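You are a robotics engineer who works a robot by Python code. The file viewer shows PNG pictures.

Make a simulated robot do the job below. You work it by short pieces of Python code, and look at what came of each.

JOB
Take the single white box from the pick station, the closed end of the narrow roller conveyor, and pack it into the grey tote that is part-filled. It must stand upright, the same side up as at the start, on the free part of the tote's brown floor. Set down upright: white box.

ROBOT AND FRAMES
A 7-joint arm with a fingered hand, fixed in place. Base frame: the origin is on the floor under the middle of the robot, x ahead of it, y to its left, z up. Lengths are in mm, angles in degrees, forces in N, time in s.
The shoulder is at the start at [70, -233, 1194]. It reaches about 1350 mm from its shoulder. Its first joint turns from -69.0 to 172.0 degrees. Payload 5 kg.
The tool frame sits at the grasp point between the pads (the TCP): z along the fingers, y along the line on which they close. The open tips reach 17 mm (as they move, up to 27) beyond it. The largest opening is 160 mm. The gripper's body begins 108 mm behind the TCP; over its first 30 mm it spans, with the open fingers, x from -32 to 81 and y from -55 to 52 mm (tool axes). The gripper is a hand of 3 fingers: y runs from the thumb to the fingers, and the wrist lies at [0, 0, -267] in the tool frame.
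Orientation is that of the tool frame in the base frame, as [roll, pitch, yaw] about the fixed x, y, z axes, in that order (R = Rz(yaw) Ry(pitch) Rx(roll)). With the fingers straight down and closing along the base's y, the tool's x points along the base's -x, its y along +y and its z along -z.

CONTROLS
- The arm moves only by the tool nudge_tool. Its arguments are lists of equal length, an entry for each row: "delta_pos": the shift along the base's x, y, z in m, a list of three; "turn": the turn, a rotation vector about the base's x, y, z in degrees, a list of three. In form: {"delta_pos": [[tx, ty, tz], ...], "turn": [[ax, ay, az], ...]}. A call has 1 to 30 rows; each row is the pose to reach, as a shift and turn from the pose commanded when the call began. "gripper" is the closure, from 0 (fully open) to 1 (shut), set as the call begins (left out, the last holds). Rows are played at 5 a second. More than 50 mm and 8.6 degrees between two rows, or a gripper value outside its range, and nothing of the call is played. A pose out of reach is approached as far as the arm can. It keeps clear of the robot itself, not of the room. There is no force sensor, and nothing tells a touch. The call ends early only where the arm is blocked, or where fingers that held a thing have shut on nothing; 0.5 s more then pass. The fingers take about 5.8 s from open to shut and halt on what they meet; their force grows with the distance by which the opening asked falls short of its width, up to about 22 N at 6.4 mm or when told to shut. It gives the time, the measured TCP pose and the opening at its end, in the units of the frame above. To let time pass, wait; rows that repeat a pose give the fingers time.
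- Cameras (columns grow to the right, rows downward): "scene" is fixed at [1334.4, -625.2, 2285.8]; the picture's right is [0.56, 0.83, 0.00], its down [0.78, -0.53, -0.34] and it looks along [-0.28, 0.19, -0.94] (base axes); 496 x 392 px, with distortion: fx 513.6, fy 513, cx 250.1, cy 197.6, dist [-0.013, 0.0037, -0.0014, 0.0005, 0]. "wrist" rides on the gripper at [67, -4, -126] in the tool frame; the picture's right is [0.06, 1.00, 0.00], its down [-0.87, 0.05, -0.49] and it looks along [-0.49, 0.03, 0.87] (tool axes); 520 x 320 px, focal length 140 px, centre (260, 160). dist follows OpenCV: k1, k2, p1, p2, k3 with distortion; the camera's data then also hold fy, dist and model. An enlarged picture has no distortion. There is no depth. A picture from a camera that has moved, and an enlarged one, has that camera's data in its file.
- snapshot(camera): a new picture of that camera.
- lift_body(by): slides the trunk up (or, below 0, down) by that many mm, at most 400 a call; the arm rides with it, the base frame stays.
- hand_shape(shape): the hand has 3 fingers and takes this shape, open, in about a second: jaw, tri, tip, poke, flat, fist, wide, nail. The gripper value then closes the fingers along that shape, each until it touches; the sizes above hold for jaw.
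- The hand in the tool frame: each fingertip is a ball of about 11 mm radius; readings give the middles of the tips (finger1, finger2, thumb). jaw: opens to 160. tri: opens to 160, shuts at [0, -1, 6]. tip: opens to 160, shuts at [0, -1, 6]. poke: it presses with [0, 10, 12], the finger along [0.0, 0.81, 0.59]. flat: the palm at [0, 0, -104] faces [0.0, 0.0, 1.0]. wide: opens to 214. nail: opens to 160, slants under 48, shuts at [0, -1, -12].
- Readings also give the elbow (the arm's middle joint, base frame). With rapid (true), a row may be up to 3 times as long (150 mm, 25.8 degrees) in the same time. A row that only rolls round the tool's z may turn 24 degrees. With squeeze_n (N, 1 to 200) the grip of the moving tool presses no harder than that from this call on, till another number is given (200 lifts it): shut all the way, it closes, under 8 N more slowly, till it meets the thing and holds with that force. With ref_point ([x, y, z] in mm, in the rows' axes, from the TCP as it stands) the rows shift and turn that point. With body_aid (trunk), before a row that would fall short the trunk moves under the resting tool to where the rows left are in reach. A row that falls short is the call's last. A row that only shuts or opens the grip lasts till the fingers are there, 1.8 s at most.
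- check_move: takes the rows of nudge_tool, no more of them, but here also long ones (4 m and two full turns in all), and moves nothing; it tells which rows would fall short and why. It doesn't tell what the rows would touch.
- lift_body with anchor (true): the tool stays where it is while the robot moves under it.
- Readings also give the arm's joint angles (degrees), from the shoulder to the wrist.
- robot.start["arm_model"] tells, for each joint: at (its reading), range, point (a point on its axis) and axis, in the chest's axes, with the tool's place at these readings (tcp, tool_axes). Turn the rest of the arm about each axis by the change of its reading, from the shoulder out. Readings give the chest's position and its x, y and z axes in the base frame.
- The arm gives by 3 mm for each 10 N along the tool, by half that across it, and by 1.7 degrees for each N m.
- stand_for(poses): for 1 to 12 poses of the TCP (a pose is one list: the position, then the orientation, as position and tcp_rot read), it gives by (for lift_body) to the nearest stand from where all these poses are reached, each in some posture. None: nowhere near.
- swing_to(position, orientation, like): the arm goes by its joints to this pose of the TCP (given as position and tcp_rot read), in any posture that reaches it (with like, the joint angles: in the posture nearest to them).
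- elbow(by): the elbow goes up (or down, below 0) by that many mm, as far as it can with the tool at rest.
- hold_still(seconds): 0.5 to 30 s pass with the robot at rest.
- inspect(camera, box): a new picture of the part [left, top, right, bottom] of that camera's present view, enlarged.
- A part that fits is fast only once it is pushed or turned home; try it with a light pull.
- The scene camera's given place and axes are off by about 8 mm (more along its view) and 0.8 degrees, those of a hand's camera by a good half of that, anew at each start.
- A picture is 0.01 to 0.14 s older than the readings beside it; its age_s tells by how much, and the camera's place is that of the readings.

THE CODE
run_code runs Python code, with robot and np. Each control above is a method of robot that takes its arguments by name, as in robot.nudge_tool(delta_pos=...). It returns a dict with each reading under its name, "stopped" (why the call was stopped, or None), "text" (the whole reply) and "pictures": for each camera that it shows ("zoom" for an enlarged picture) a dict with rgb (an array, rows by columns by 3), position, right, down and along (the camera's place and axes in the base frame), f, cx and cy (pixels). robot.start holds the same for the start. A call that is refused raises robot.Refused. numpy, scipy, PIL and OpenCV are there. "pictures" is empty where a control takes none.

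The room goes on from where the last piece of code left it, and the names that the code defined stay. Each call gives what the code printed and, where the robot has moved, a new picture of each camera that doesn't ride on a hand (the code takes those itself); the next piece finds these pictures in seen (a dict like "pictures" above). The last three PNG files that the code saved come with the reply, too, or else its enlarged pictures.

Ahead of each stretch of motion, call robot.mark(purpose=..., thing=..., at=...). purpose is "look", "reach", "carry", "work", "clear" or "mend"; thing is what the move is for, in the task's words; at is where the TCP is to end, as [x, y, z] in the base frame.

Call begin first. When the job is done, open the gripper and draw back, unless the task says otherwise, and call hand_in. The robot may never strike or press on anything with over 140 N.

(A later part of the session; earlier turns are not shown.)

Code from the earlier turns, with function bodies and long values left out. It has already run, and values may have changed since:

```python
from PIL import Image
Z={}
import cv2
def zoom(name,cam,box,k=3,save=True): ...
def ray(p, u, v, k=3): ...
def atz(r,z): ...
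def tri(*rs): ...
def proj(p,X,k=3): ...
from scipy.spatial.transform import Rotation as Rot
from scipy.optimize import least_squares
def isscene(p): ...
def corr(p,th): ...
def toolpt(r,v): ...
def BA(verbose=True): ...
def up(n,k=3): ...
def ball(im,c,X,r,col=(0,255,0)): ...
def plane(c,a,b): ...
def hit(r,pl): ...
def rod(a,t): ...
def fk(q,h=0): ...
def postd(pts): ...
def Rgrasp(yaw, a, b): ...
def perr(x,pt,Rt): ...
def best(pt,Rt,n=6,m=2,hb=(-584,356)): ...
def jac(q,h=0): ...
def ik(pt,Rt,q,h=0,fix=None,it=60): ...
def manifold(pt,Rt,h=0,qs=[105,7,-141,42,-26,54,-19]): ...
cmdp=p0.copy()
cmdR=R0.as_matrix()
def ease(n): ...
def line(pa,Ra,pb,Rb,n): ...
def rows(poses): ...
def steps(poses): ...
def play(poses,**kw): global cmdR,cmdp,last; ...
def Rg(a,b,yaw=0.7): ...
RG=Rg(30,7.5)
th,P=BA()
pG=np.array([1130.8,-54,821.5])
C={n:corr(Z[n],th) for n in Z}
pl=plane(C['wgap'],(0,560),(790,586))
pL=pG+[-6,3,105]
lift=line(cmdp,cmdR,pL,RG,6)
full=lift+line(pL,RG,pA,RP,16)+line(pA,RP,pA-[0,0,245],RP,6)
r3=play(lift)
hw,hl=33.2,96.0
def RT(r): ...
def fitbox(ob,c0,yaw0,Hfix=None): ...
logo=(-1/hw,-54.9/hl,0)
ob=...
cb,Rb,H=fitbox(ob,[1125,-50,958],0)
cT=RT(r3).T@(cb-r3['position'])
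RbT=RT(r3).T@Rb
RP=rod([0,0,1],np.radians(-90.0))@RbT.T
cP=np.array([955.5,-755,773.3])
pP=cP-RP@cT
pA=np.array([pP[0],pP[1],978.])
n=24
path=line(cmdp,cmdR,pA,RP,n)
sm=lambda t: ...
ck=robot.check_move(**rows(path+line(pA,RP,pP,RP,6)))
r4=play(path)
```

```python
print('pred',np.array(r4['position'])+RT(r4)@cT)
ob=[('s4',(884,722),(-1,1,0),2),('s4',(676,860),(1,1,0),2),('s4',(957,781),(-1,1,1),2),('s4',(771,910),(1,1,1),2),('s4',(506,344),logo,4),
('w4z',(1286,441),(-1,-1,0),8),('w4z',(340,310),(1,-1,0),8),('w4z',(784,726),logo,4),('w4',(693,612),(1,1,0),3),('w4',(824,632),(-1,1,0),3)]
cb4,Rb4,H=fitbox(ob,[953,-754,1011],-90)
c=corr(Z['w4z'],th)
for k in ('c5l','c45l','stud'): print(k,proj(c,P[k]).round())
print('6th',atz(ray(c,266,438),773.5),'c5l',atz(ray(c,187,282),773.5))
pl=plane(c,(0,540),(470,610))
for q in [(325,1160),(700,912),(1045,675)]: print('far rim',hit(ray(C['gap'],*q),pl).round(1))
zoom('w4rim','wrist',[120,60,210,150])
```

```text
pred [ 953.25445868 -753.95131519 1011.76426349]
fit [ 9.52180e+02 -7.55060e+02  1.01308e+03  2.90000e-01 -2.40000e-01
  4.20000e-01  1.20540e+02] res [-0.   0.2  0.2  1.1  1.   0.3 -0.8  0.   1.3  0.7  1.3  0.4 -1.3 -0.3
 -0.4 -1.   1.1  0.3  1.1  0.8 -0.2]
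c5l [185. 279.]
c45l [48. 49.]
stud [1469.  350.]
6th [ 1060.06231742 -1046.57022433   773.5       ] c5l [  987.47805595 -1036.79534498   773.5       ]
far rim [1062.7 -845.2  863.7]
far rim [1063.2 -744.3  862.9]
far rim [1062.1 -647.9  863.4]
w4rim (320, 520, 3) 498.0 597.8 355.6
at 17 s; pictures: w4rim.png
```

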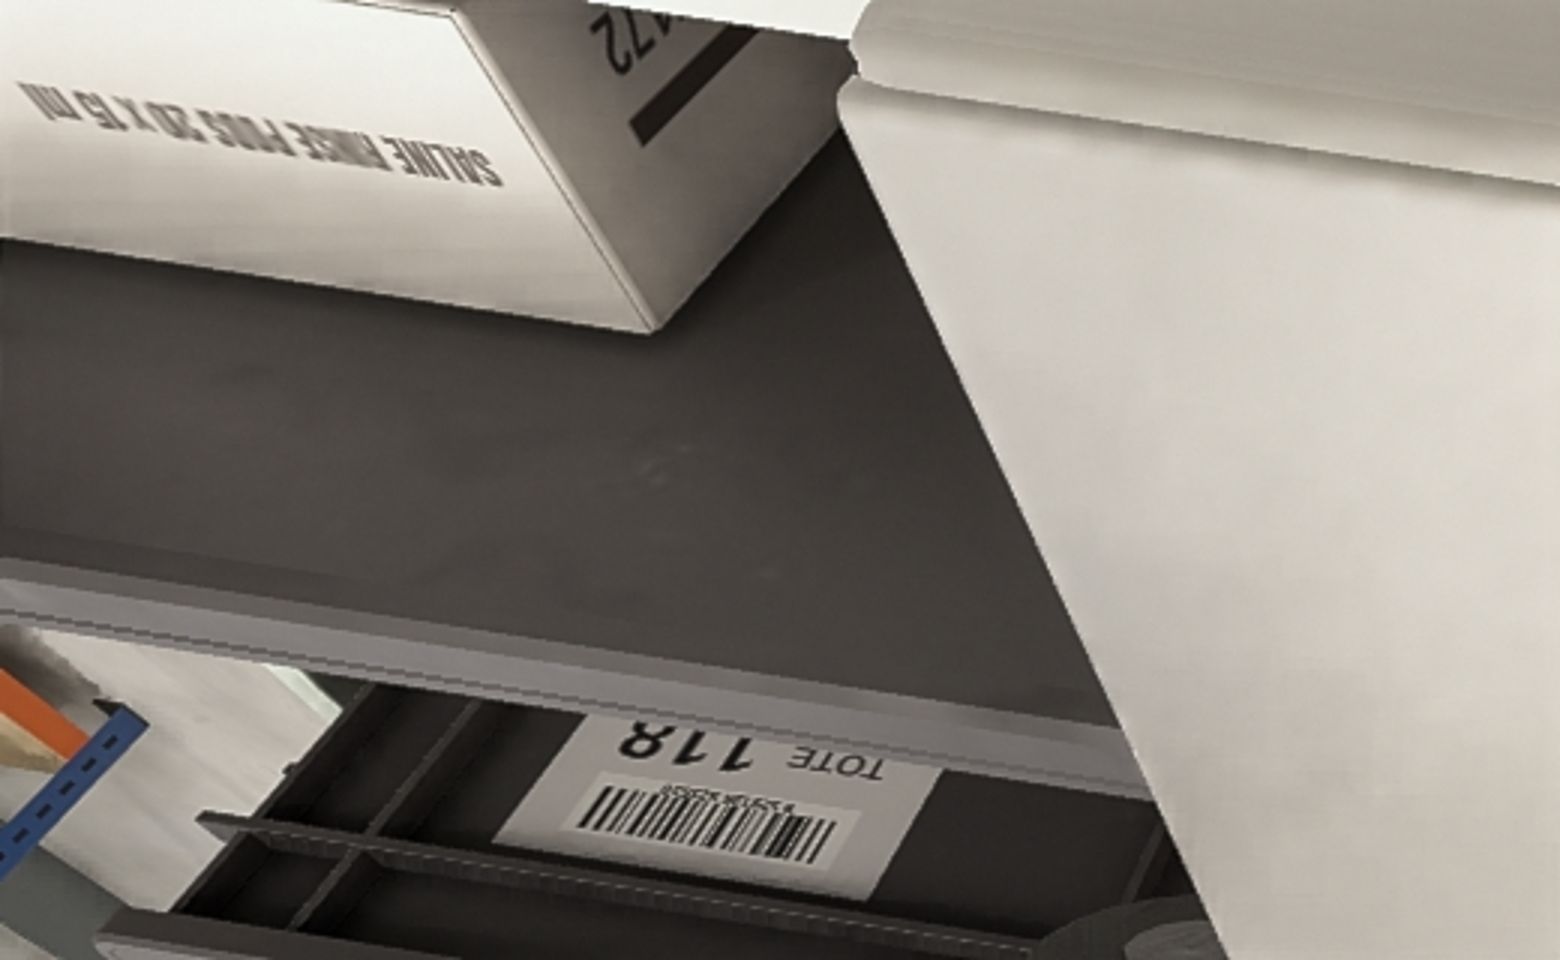

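```python
pD=np.array([cmdp[0]+2.0,cmdp[1],738.3])
n=13
t=np.arange(1,n+1)/n;s=6*t**2-8*t**3+3*t**4   # quick start, slow landing
path=[(cmdp+k*(pD-cmdp),RP) for k in s];print(steps(path))
robot.mark(purpose='carry',thing='white box',at=pD.round(1).tolist())
r5=play(path)
print('box top pred',np.array(r5['position'])+RT(r5)@cT)
zoom('w5z','wrist',[130,0,390,200])
zoom('s5','scene',[90,220,220,345])
```

```text
(np.float64(32.639814723914064), np.float64(4.135207522520441e-15))
clock: 19.5
position: [950.9, -754.0, 742.2]
tcp_rot: [-172.6, 30.2, -175.9]
grip_width: 62.1
shape: jaw
fingertips: [[15.8, 42.0, 6.3], [-15.8, 40.0, 5.7], [0.2, -43.2, 4.8]]
joint angles: [94.4, 62.1, -116.5, 69.2, -40.0, -1.2, 8.4]
elbow: [365.0, -711.8, 1199.6]
joints allow a turn about the tool's z of: [180.0, -190.0]
trunk travel left (down, up): [-584.0, 356.0]
chest position: [4.5, -6.5, 1195.0]
chest axes: [[1.0, 0.0001, -0.004], [0.0, 1.0, 0.006], [0.004, -0.006, 1.0]]
stopped None err [-2.6  0.9  3.9] [-0.17 -0.24 -0.09]
box top pred [ 954.79858057 -753.97665208  772.08504247]
w5z (320, 520, 3) 224.1 260.0 256.0
s5 (388, 496, 3) 1583.7 542.2 -69.3
at 20 s; pictures: scene, w5z.png, s5.png
```

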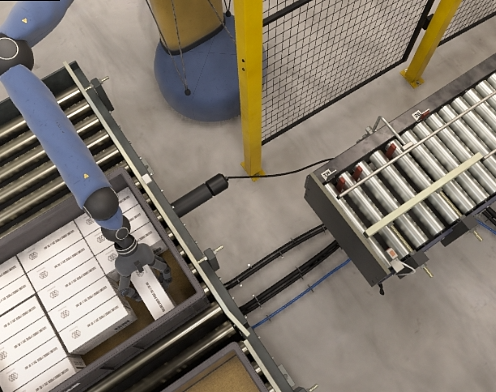

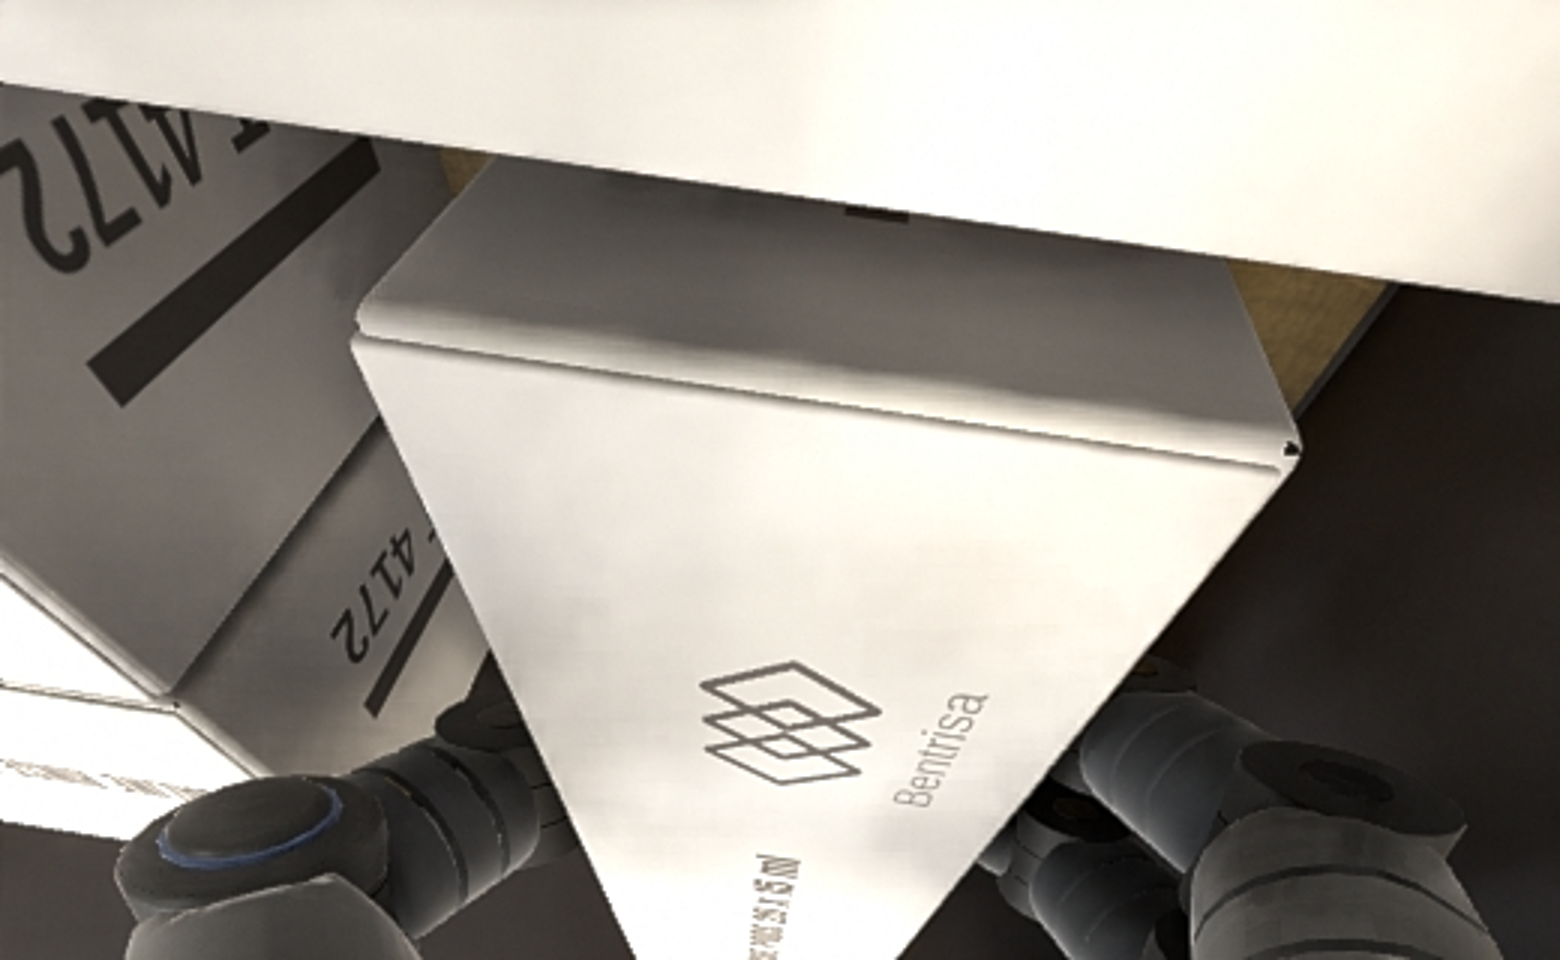

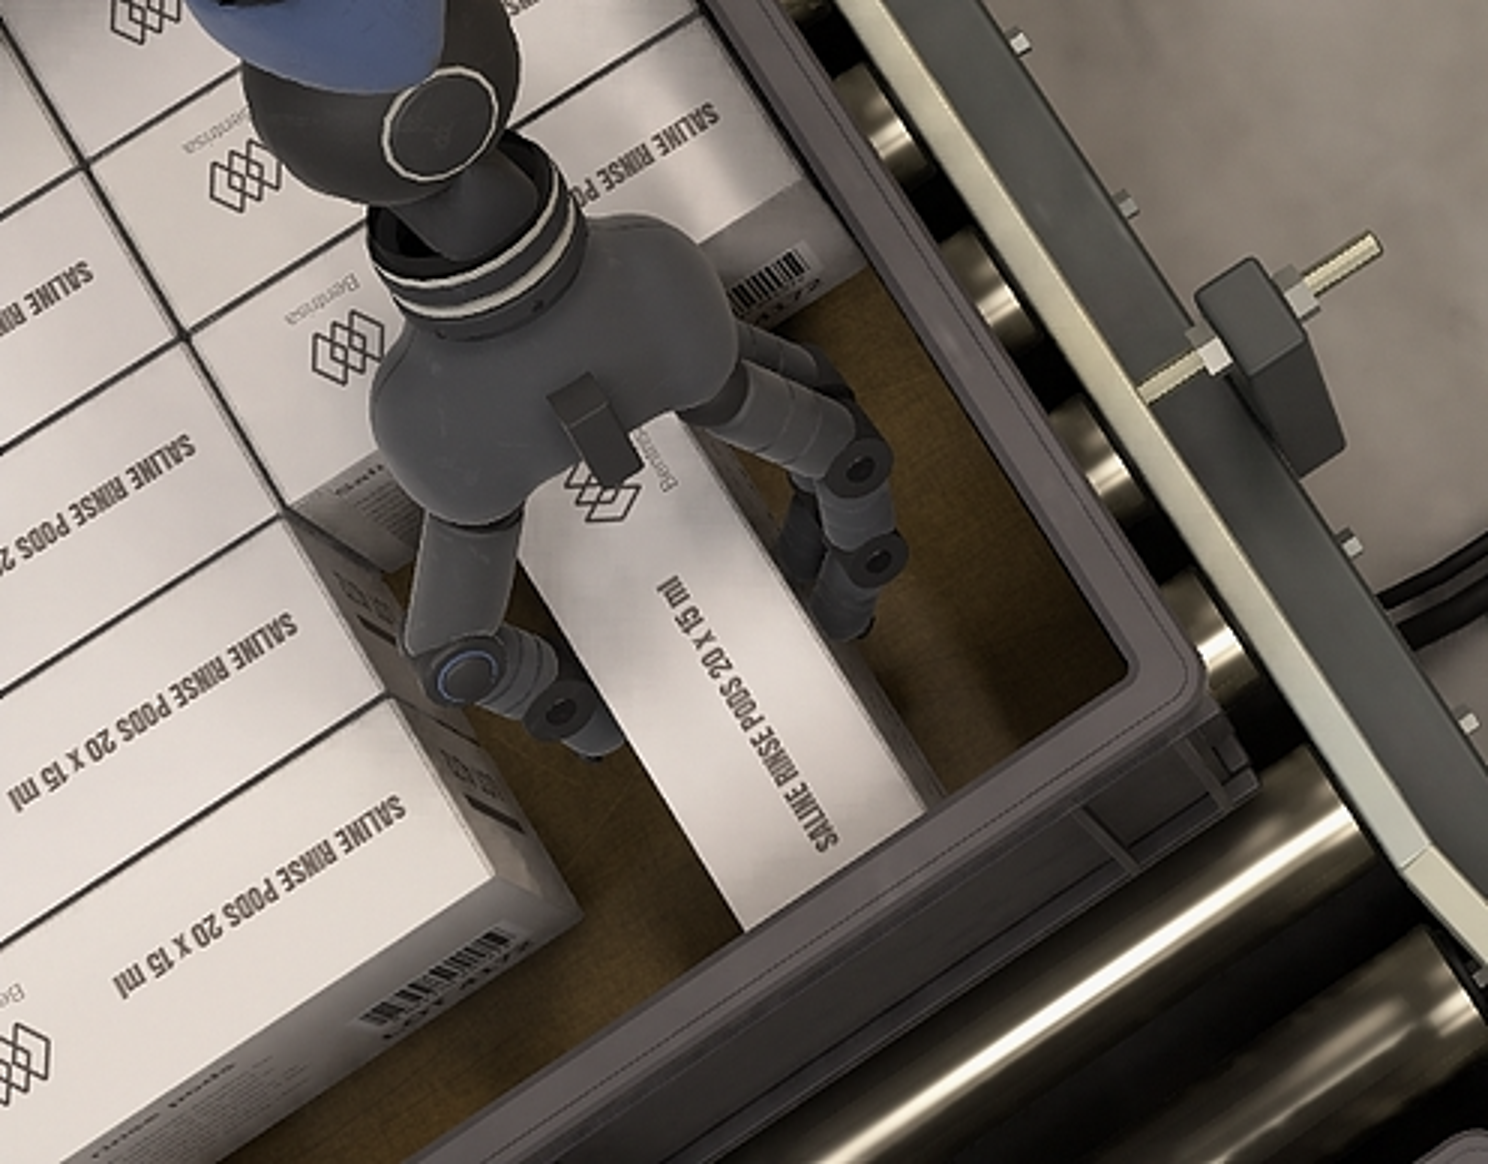

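```python
pU=cmdp+[-50,0,215]
out=line(cmdp,cmdR,pU,RP,9)
ck=robot.check_move(**rows(out));assert 'every row' in ck['text']
robot.mark(purpose='clear',thing='white box',at=pU.round(1).tolist())
r=play([(cmdp.copy(),RP)],gripper=0.45)
assert r['grip_width']>80
r6=play(out)
Z['w6']=robot.snapshot(camera='wrist')['pictures']['wrist'];Image.fromarray(up('w6')).save('w6.png')
zoom('s6','scene',[60,200,230,370])
```

```text
clock: 20.7
position: [950.5, -754.1, 740.7]
tcp_rot: [-173.0, 30.2, -175.8]
grip_width: 89.1
shape: jaw
fingertips: [[14.9, 53.5, 5.4], [-15.3, 54.5, 7.0], [-0.3, -55.2, 5.3]]
joint angles: [94.2, 62.1, -116.5, 69.1, -39.9, -1.0, 8.4]
elbow: [365.0, -711.8, 1199.6]
joints allow a turn about the tool's z of: [180.0, -190.0]
trunk travel left (down, up): [-584.0, 356.0]
chest position: [4.9, -6.8, 1194.9]
chest axes: [[1.0, 0.0, -0.0042], [0.0, 1.0, 0.0062], [0.0042, -0.0062, 1.0]]
stopped None err [-3.   0.8  2.4] [ 0.18 -0.21  0.21]
clock: 22.8
position: [901.2, -755.8, 956.3]
tcp_rot: [-173.1, 30.3, -175.9]
grip_width: 89.2
shape: jaw
fingertips: [[14.9, 53.5, 5.4], [-15.3, 54.5, 7.0], [-0.3, -55.2, 5.3]]
joint angles: [113.2, 69.1, -113.9, 79.1, -60.0, -2.3, 7.8]
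elbow: [290.6, -745.1, 1273.9]
joints allow a turn about the tool's z of: [170.0, -180.0]
trunk travel left (down, up): [-584.0, 356.0]
chest position: [4.5, -8.2, 1193.9]
chest axes: [[1.0, 0.0001, -0.0037], [0.0, 1.0, 0.0063], [0.0037, -0.0063, 1.0]]
stopped None err [-2.3 -0.9  3. ] [ 0.27 -0.31  0.16]
s6 (388, 496, 3) 1164.3 487.2 -5.6
at 23 s; pictures: scene, w6.png, s6.png
```

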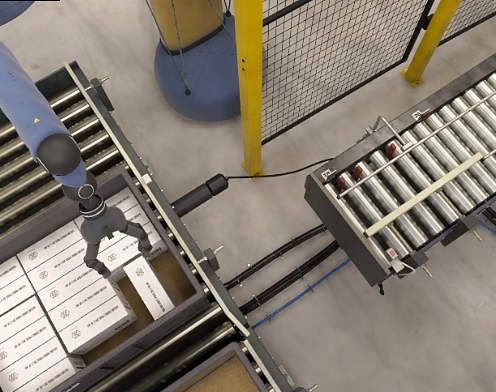

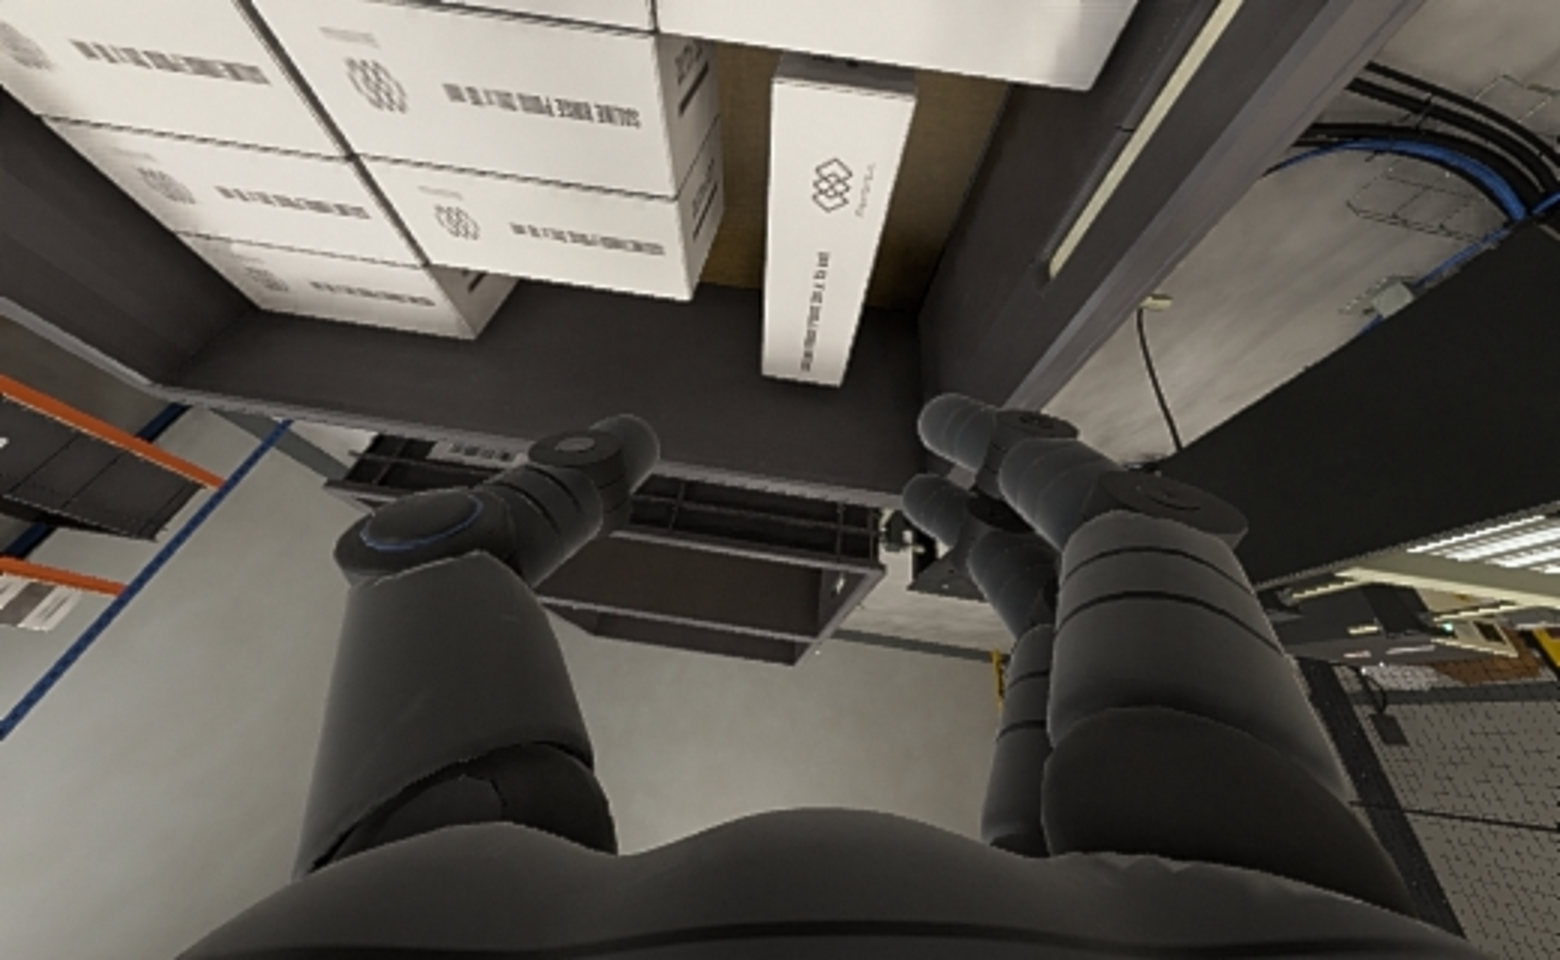

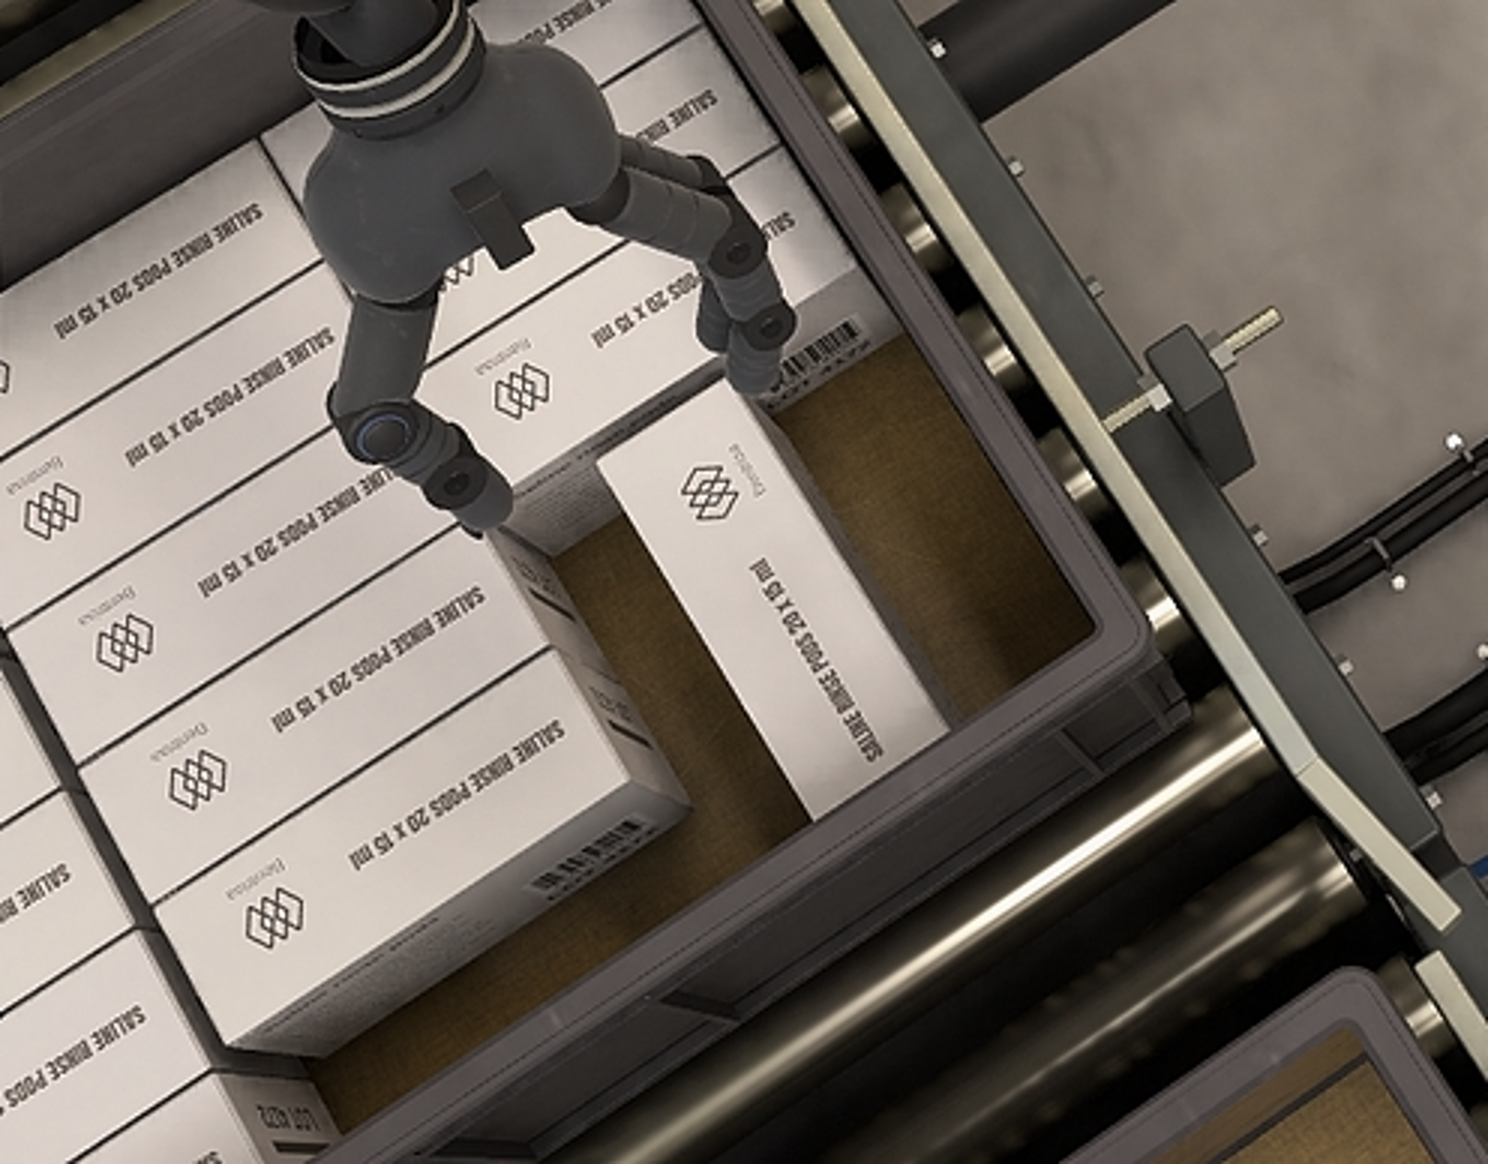

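```python
ob=[('s6',(596,459),(1,-1,0),2),('s6',(722,376),(-1,-1,0),2),('s6',(710,492),logo,2),
('w6',(773,78),(1,-1,0),2),('w6',(916,94),(-1,-1,0),2),('w6',(762,374),(1,1,0),2),('w6',(840,386),(-1,1,0),2),('w6',(831,186),logo,2)]
_=fitbox(ob,[955,-754,773],-90,Hfix=120.5)
```

```text
fit [ 9.5327e+02 -7.5502e+02  7.7478e+02  3.0000e-01  4.0000e-02  4.3000e-01
  1.2050e+02] res [-0.9  0.4  1.4 -0.8 -0.3  0.1 -0.3 -0.5 -0.6  0.8  0.7  0.4  0.  -0.1
  0.1 -0.5  0. ]
at 23 s; pictures: none, as the robot has not moved
```

Request:
hand_in()

```text
Handed in.
```

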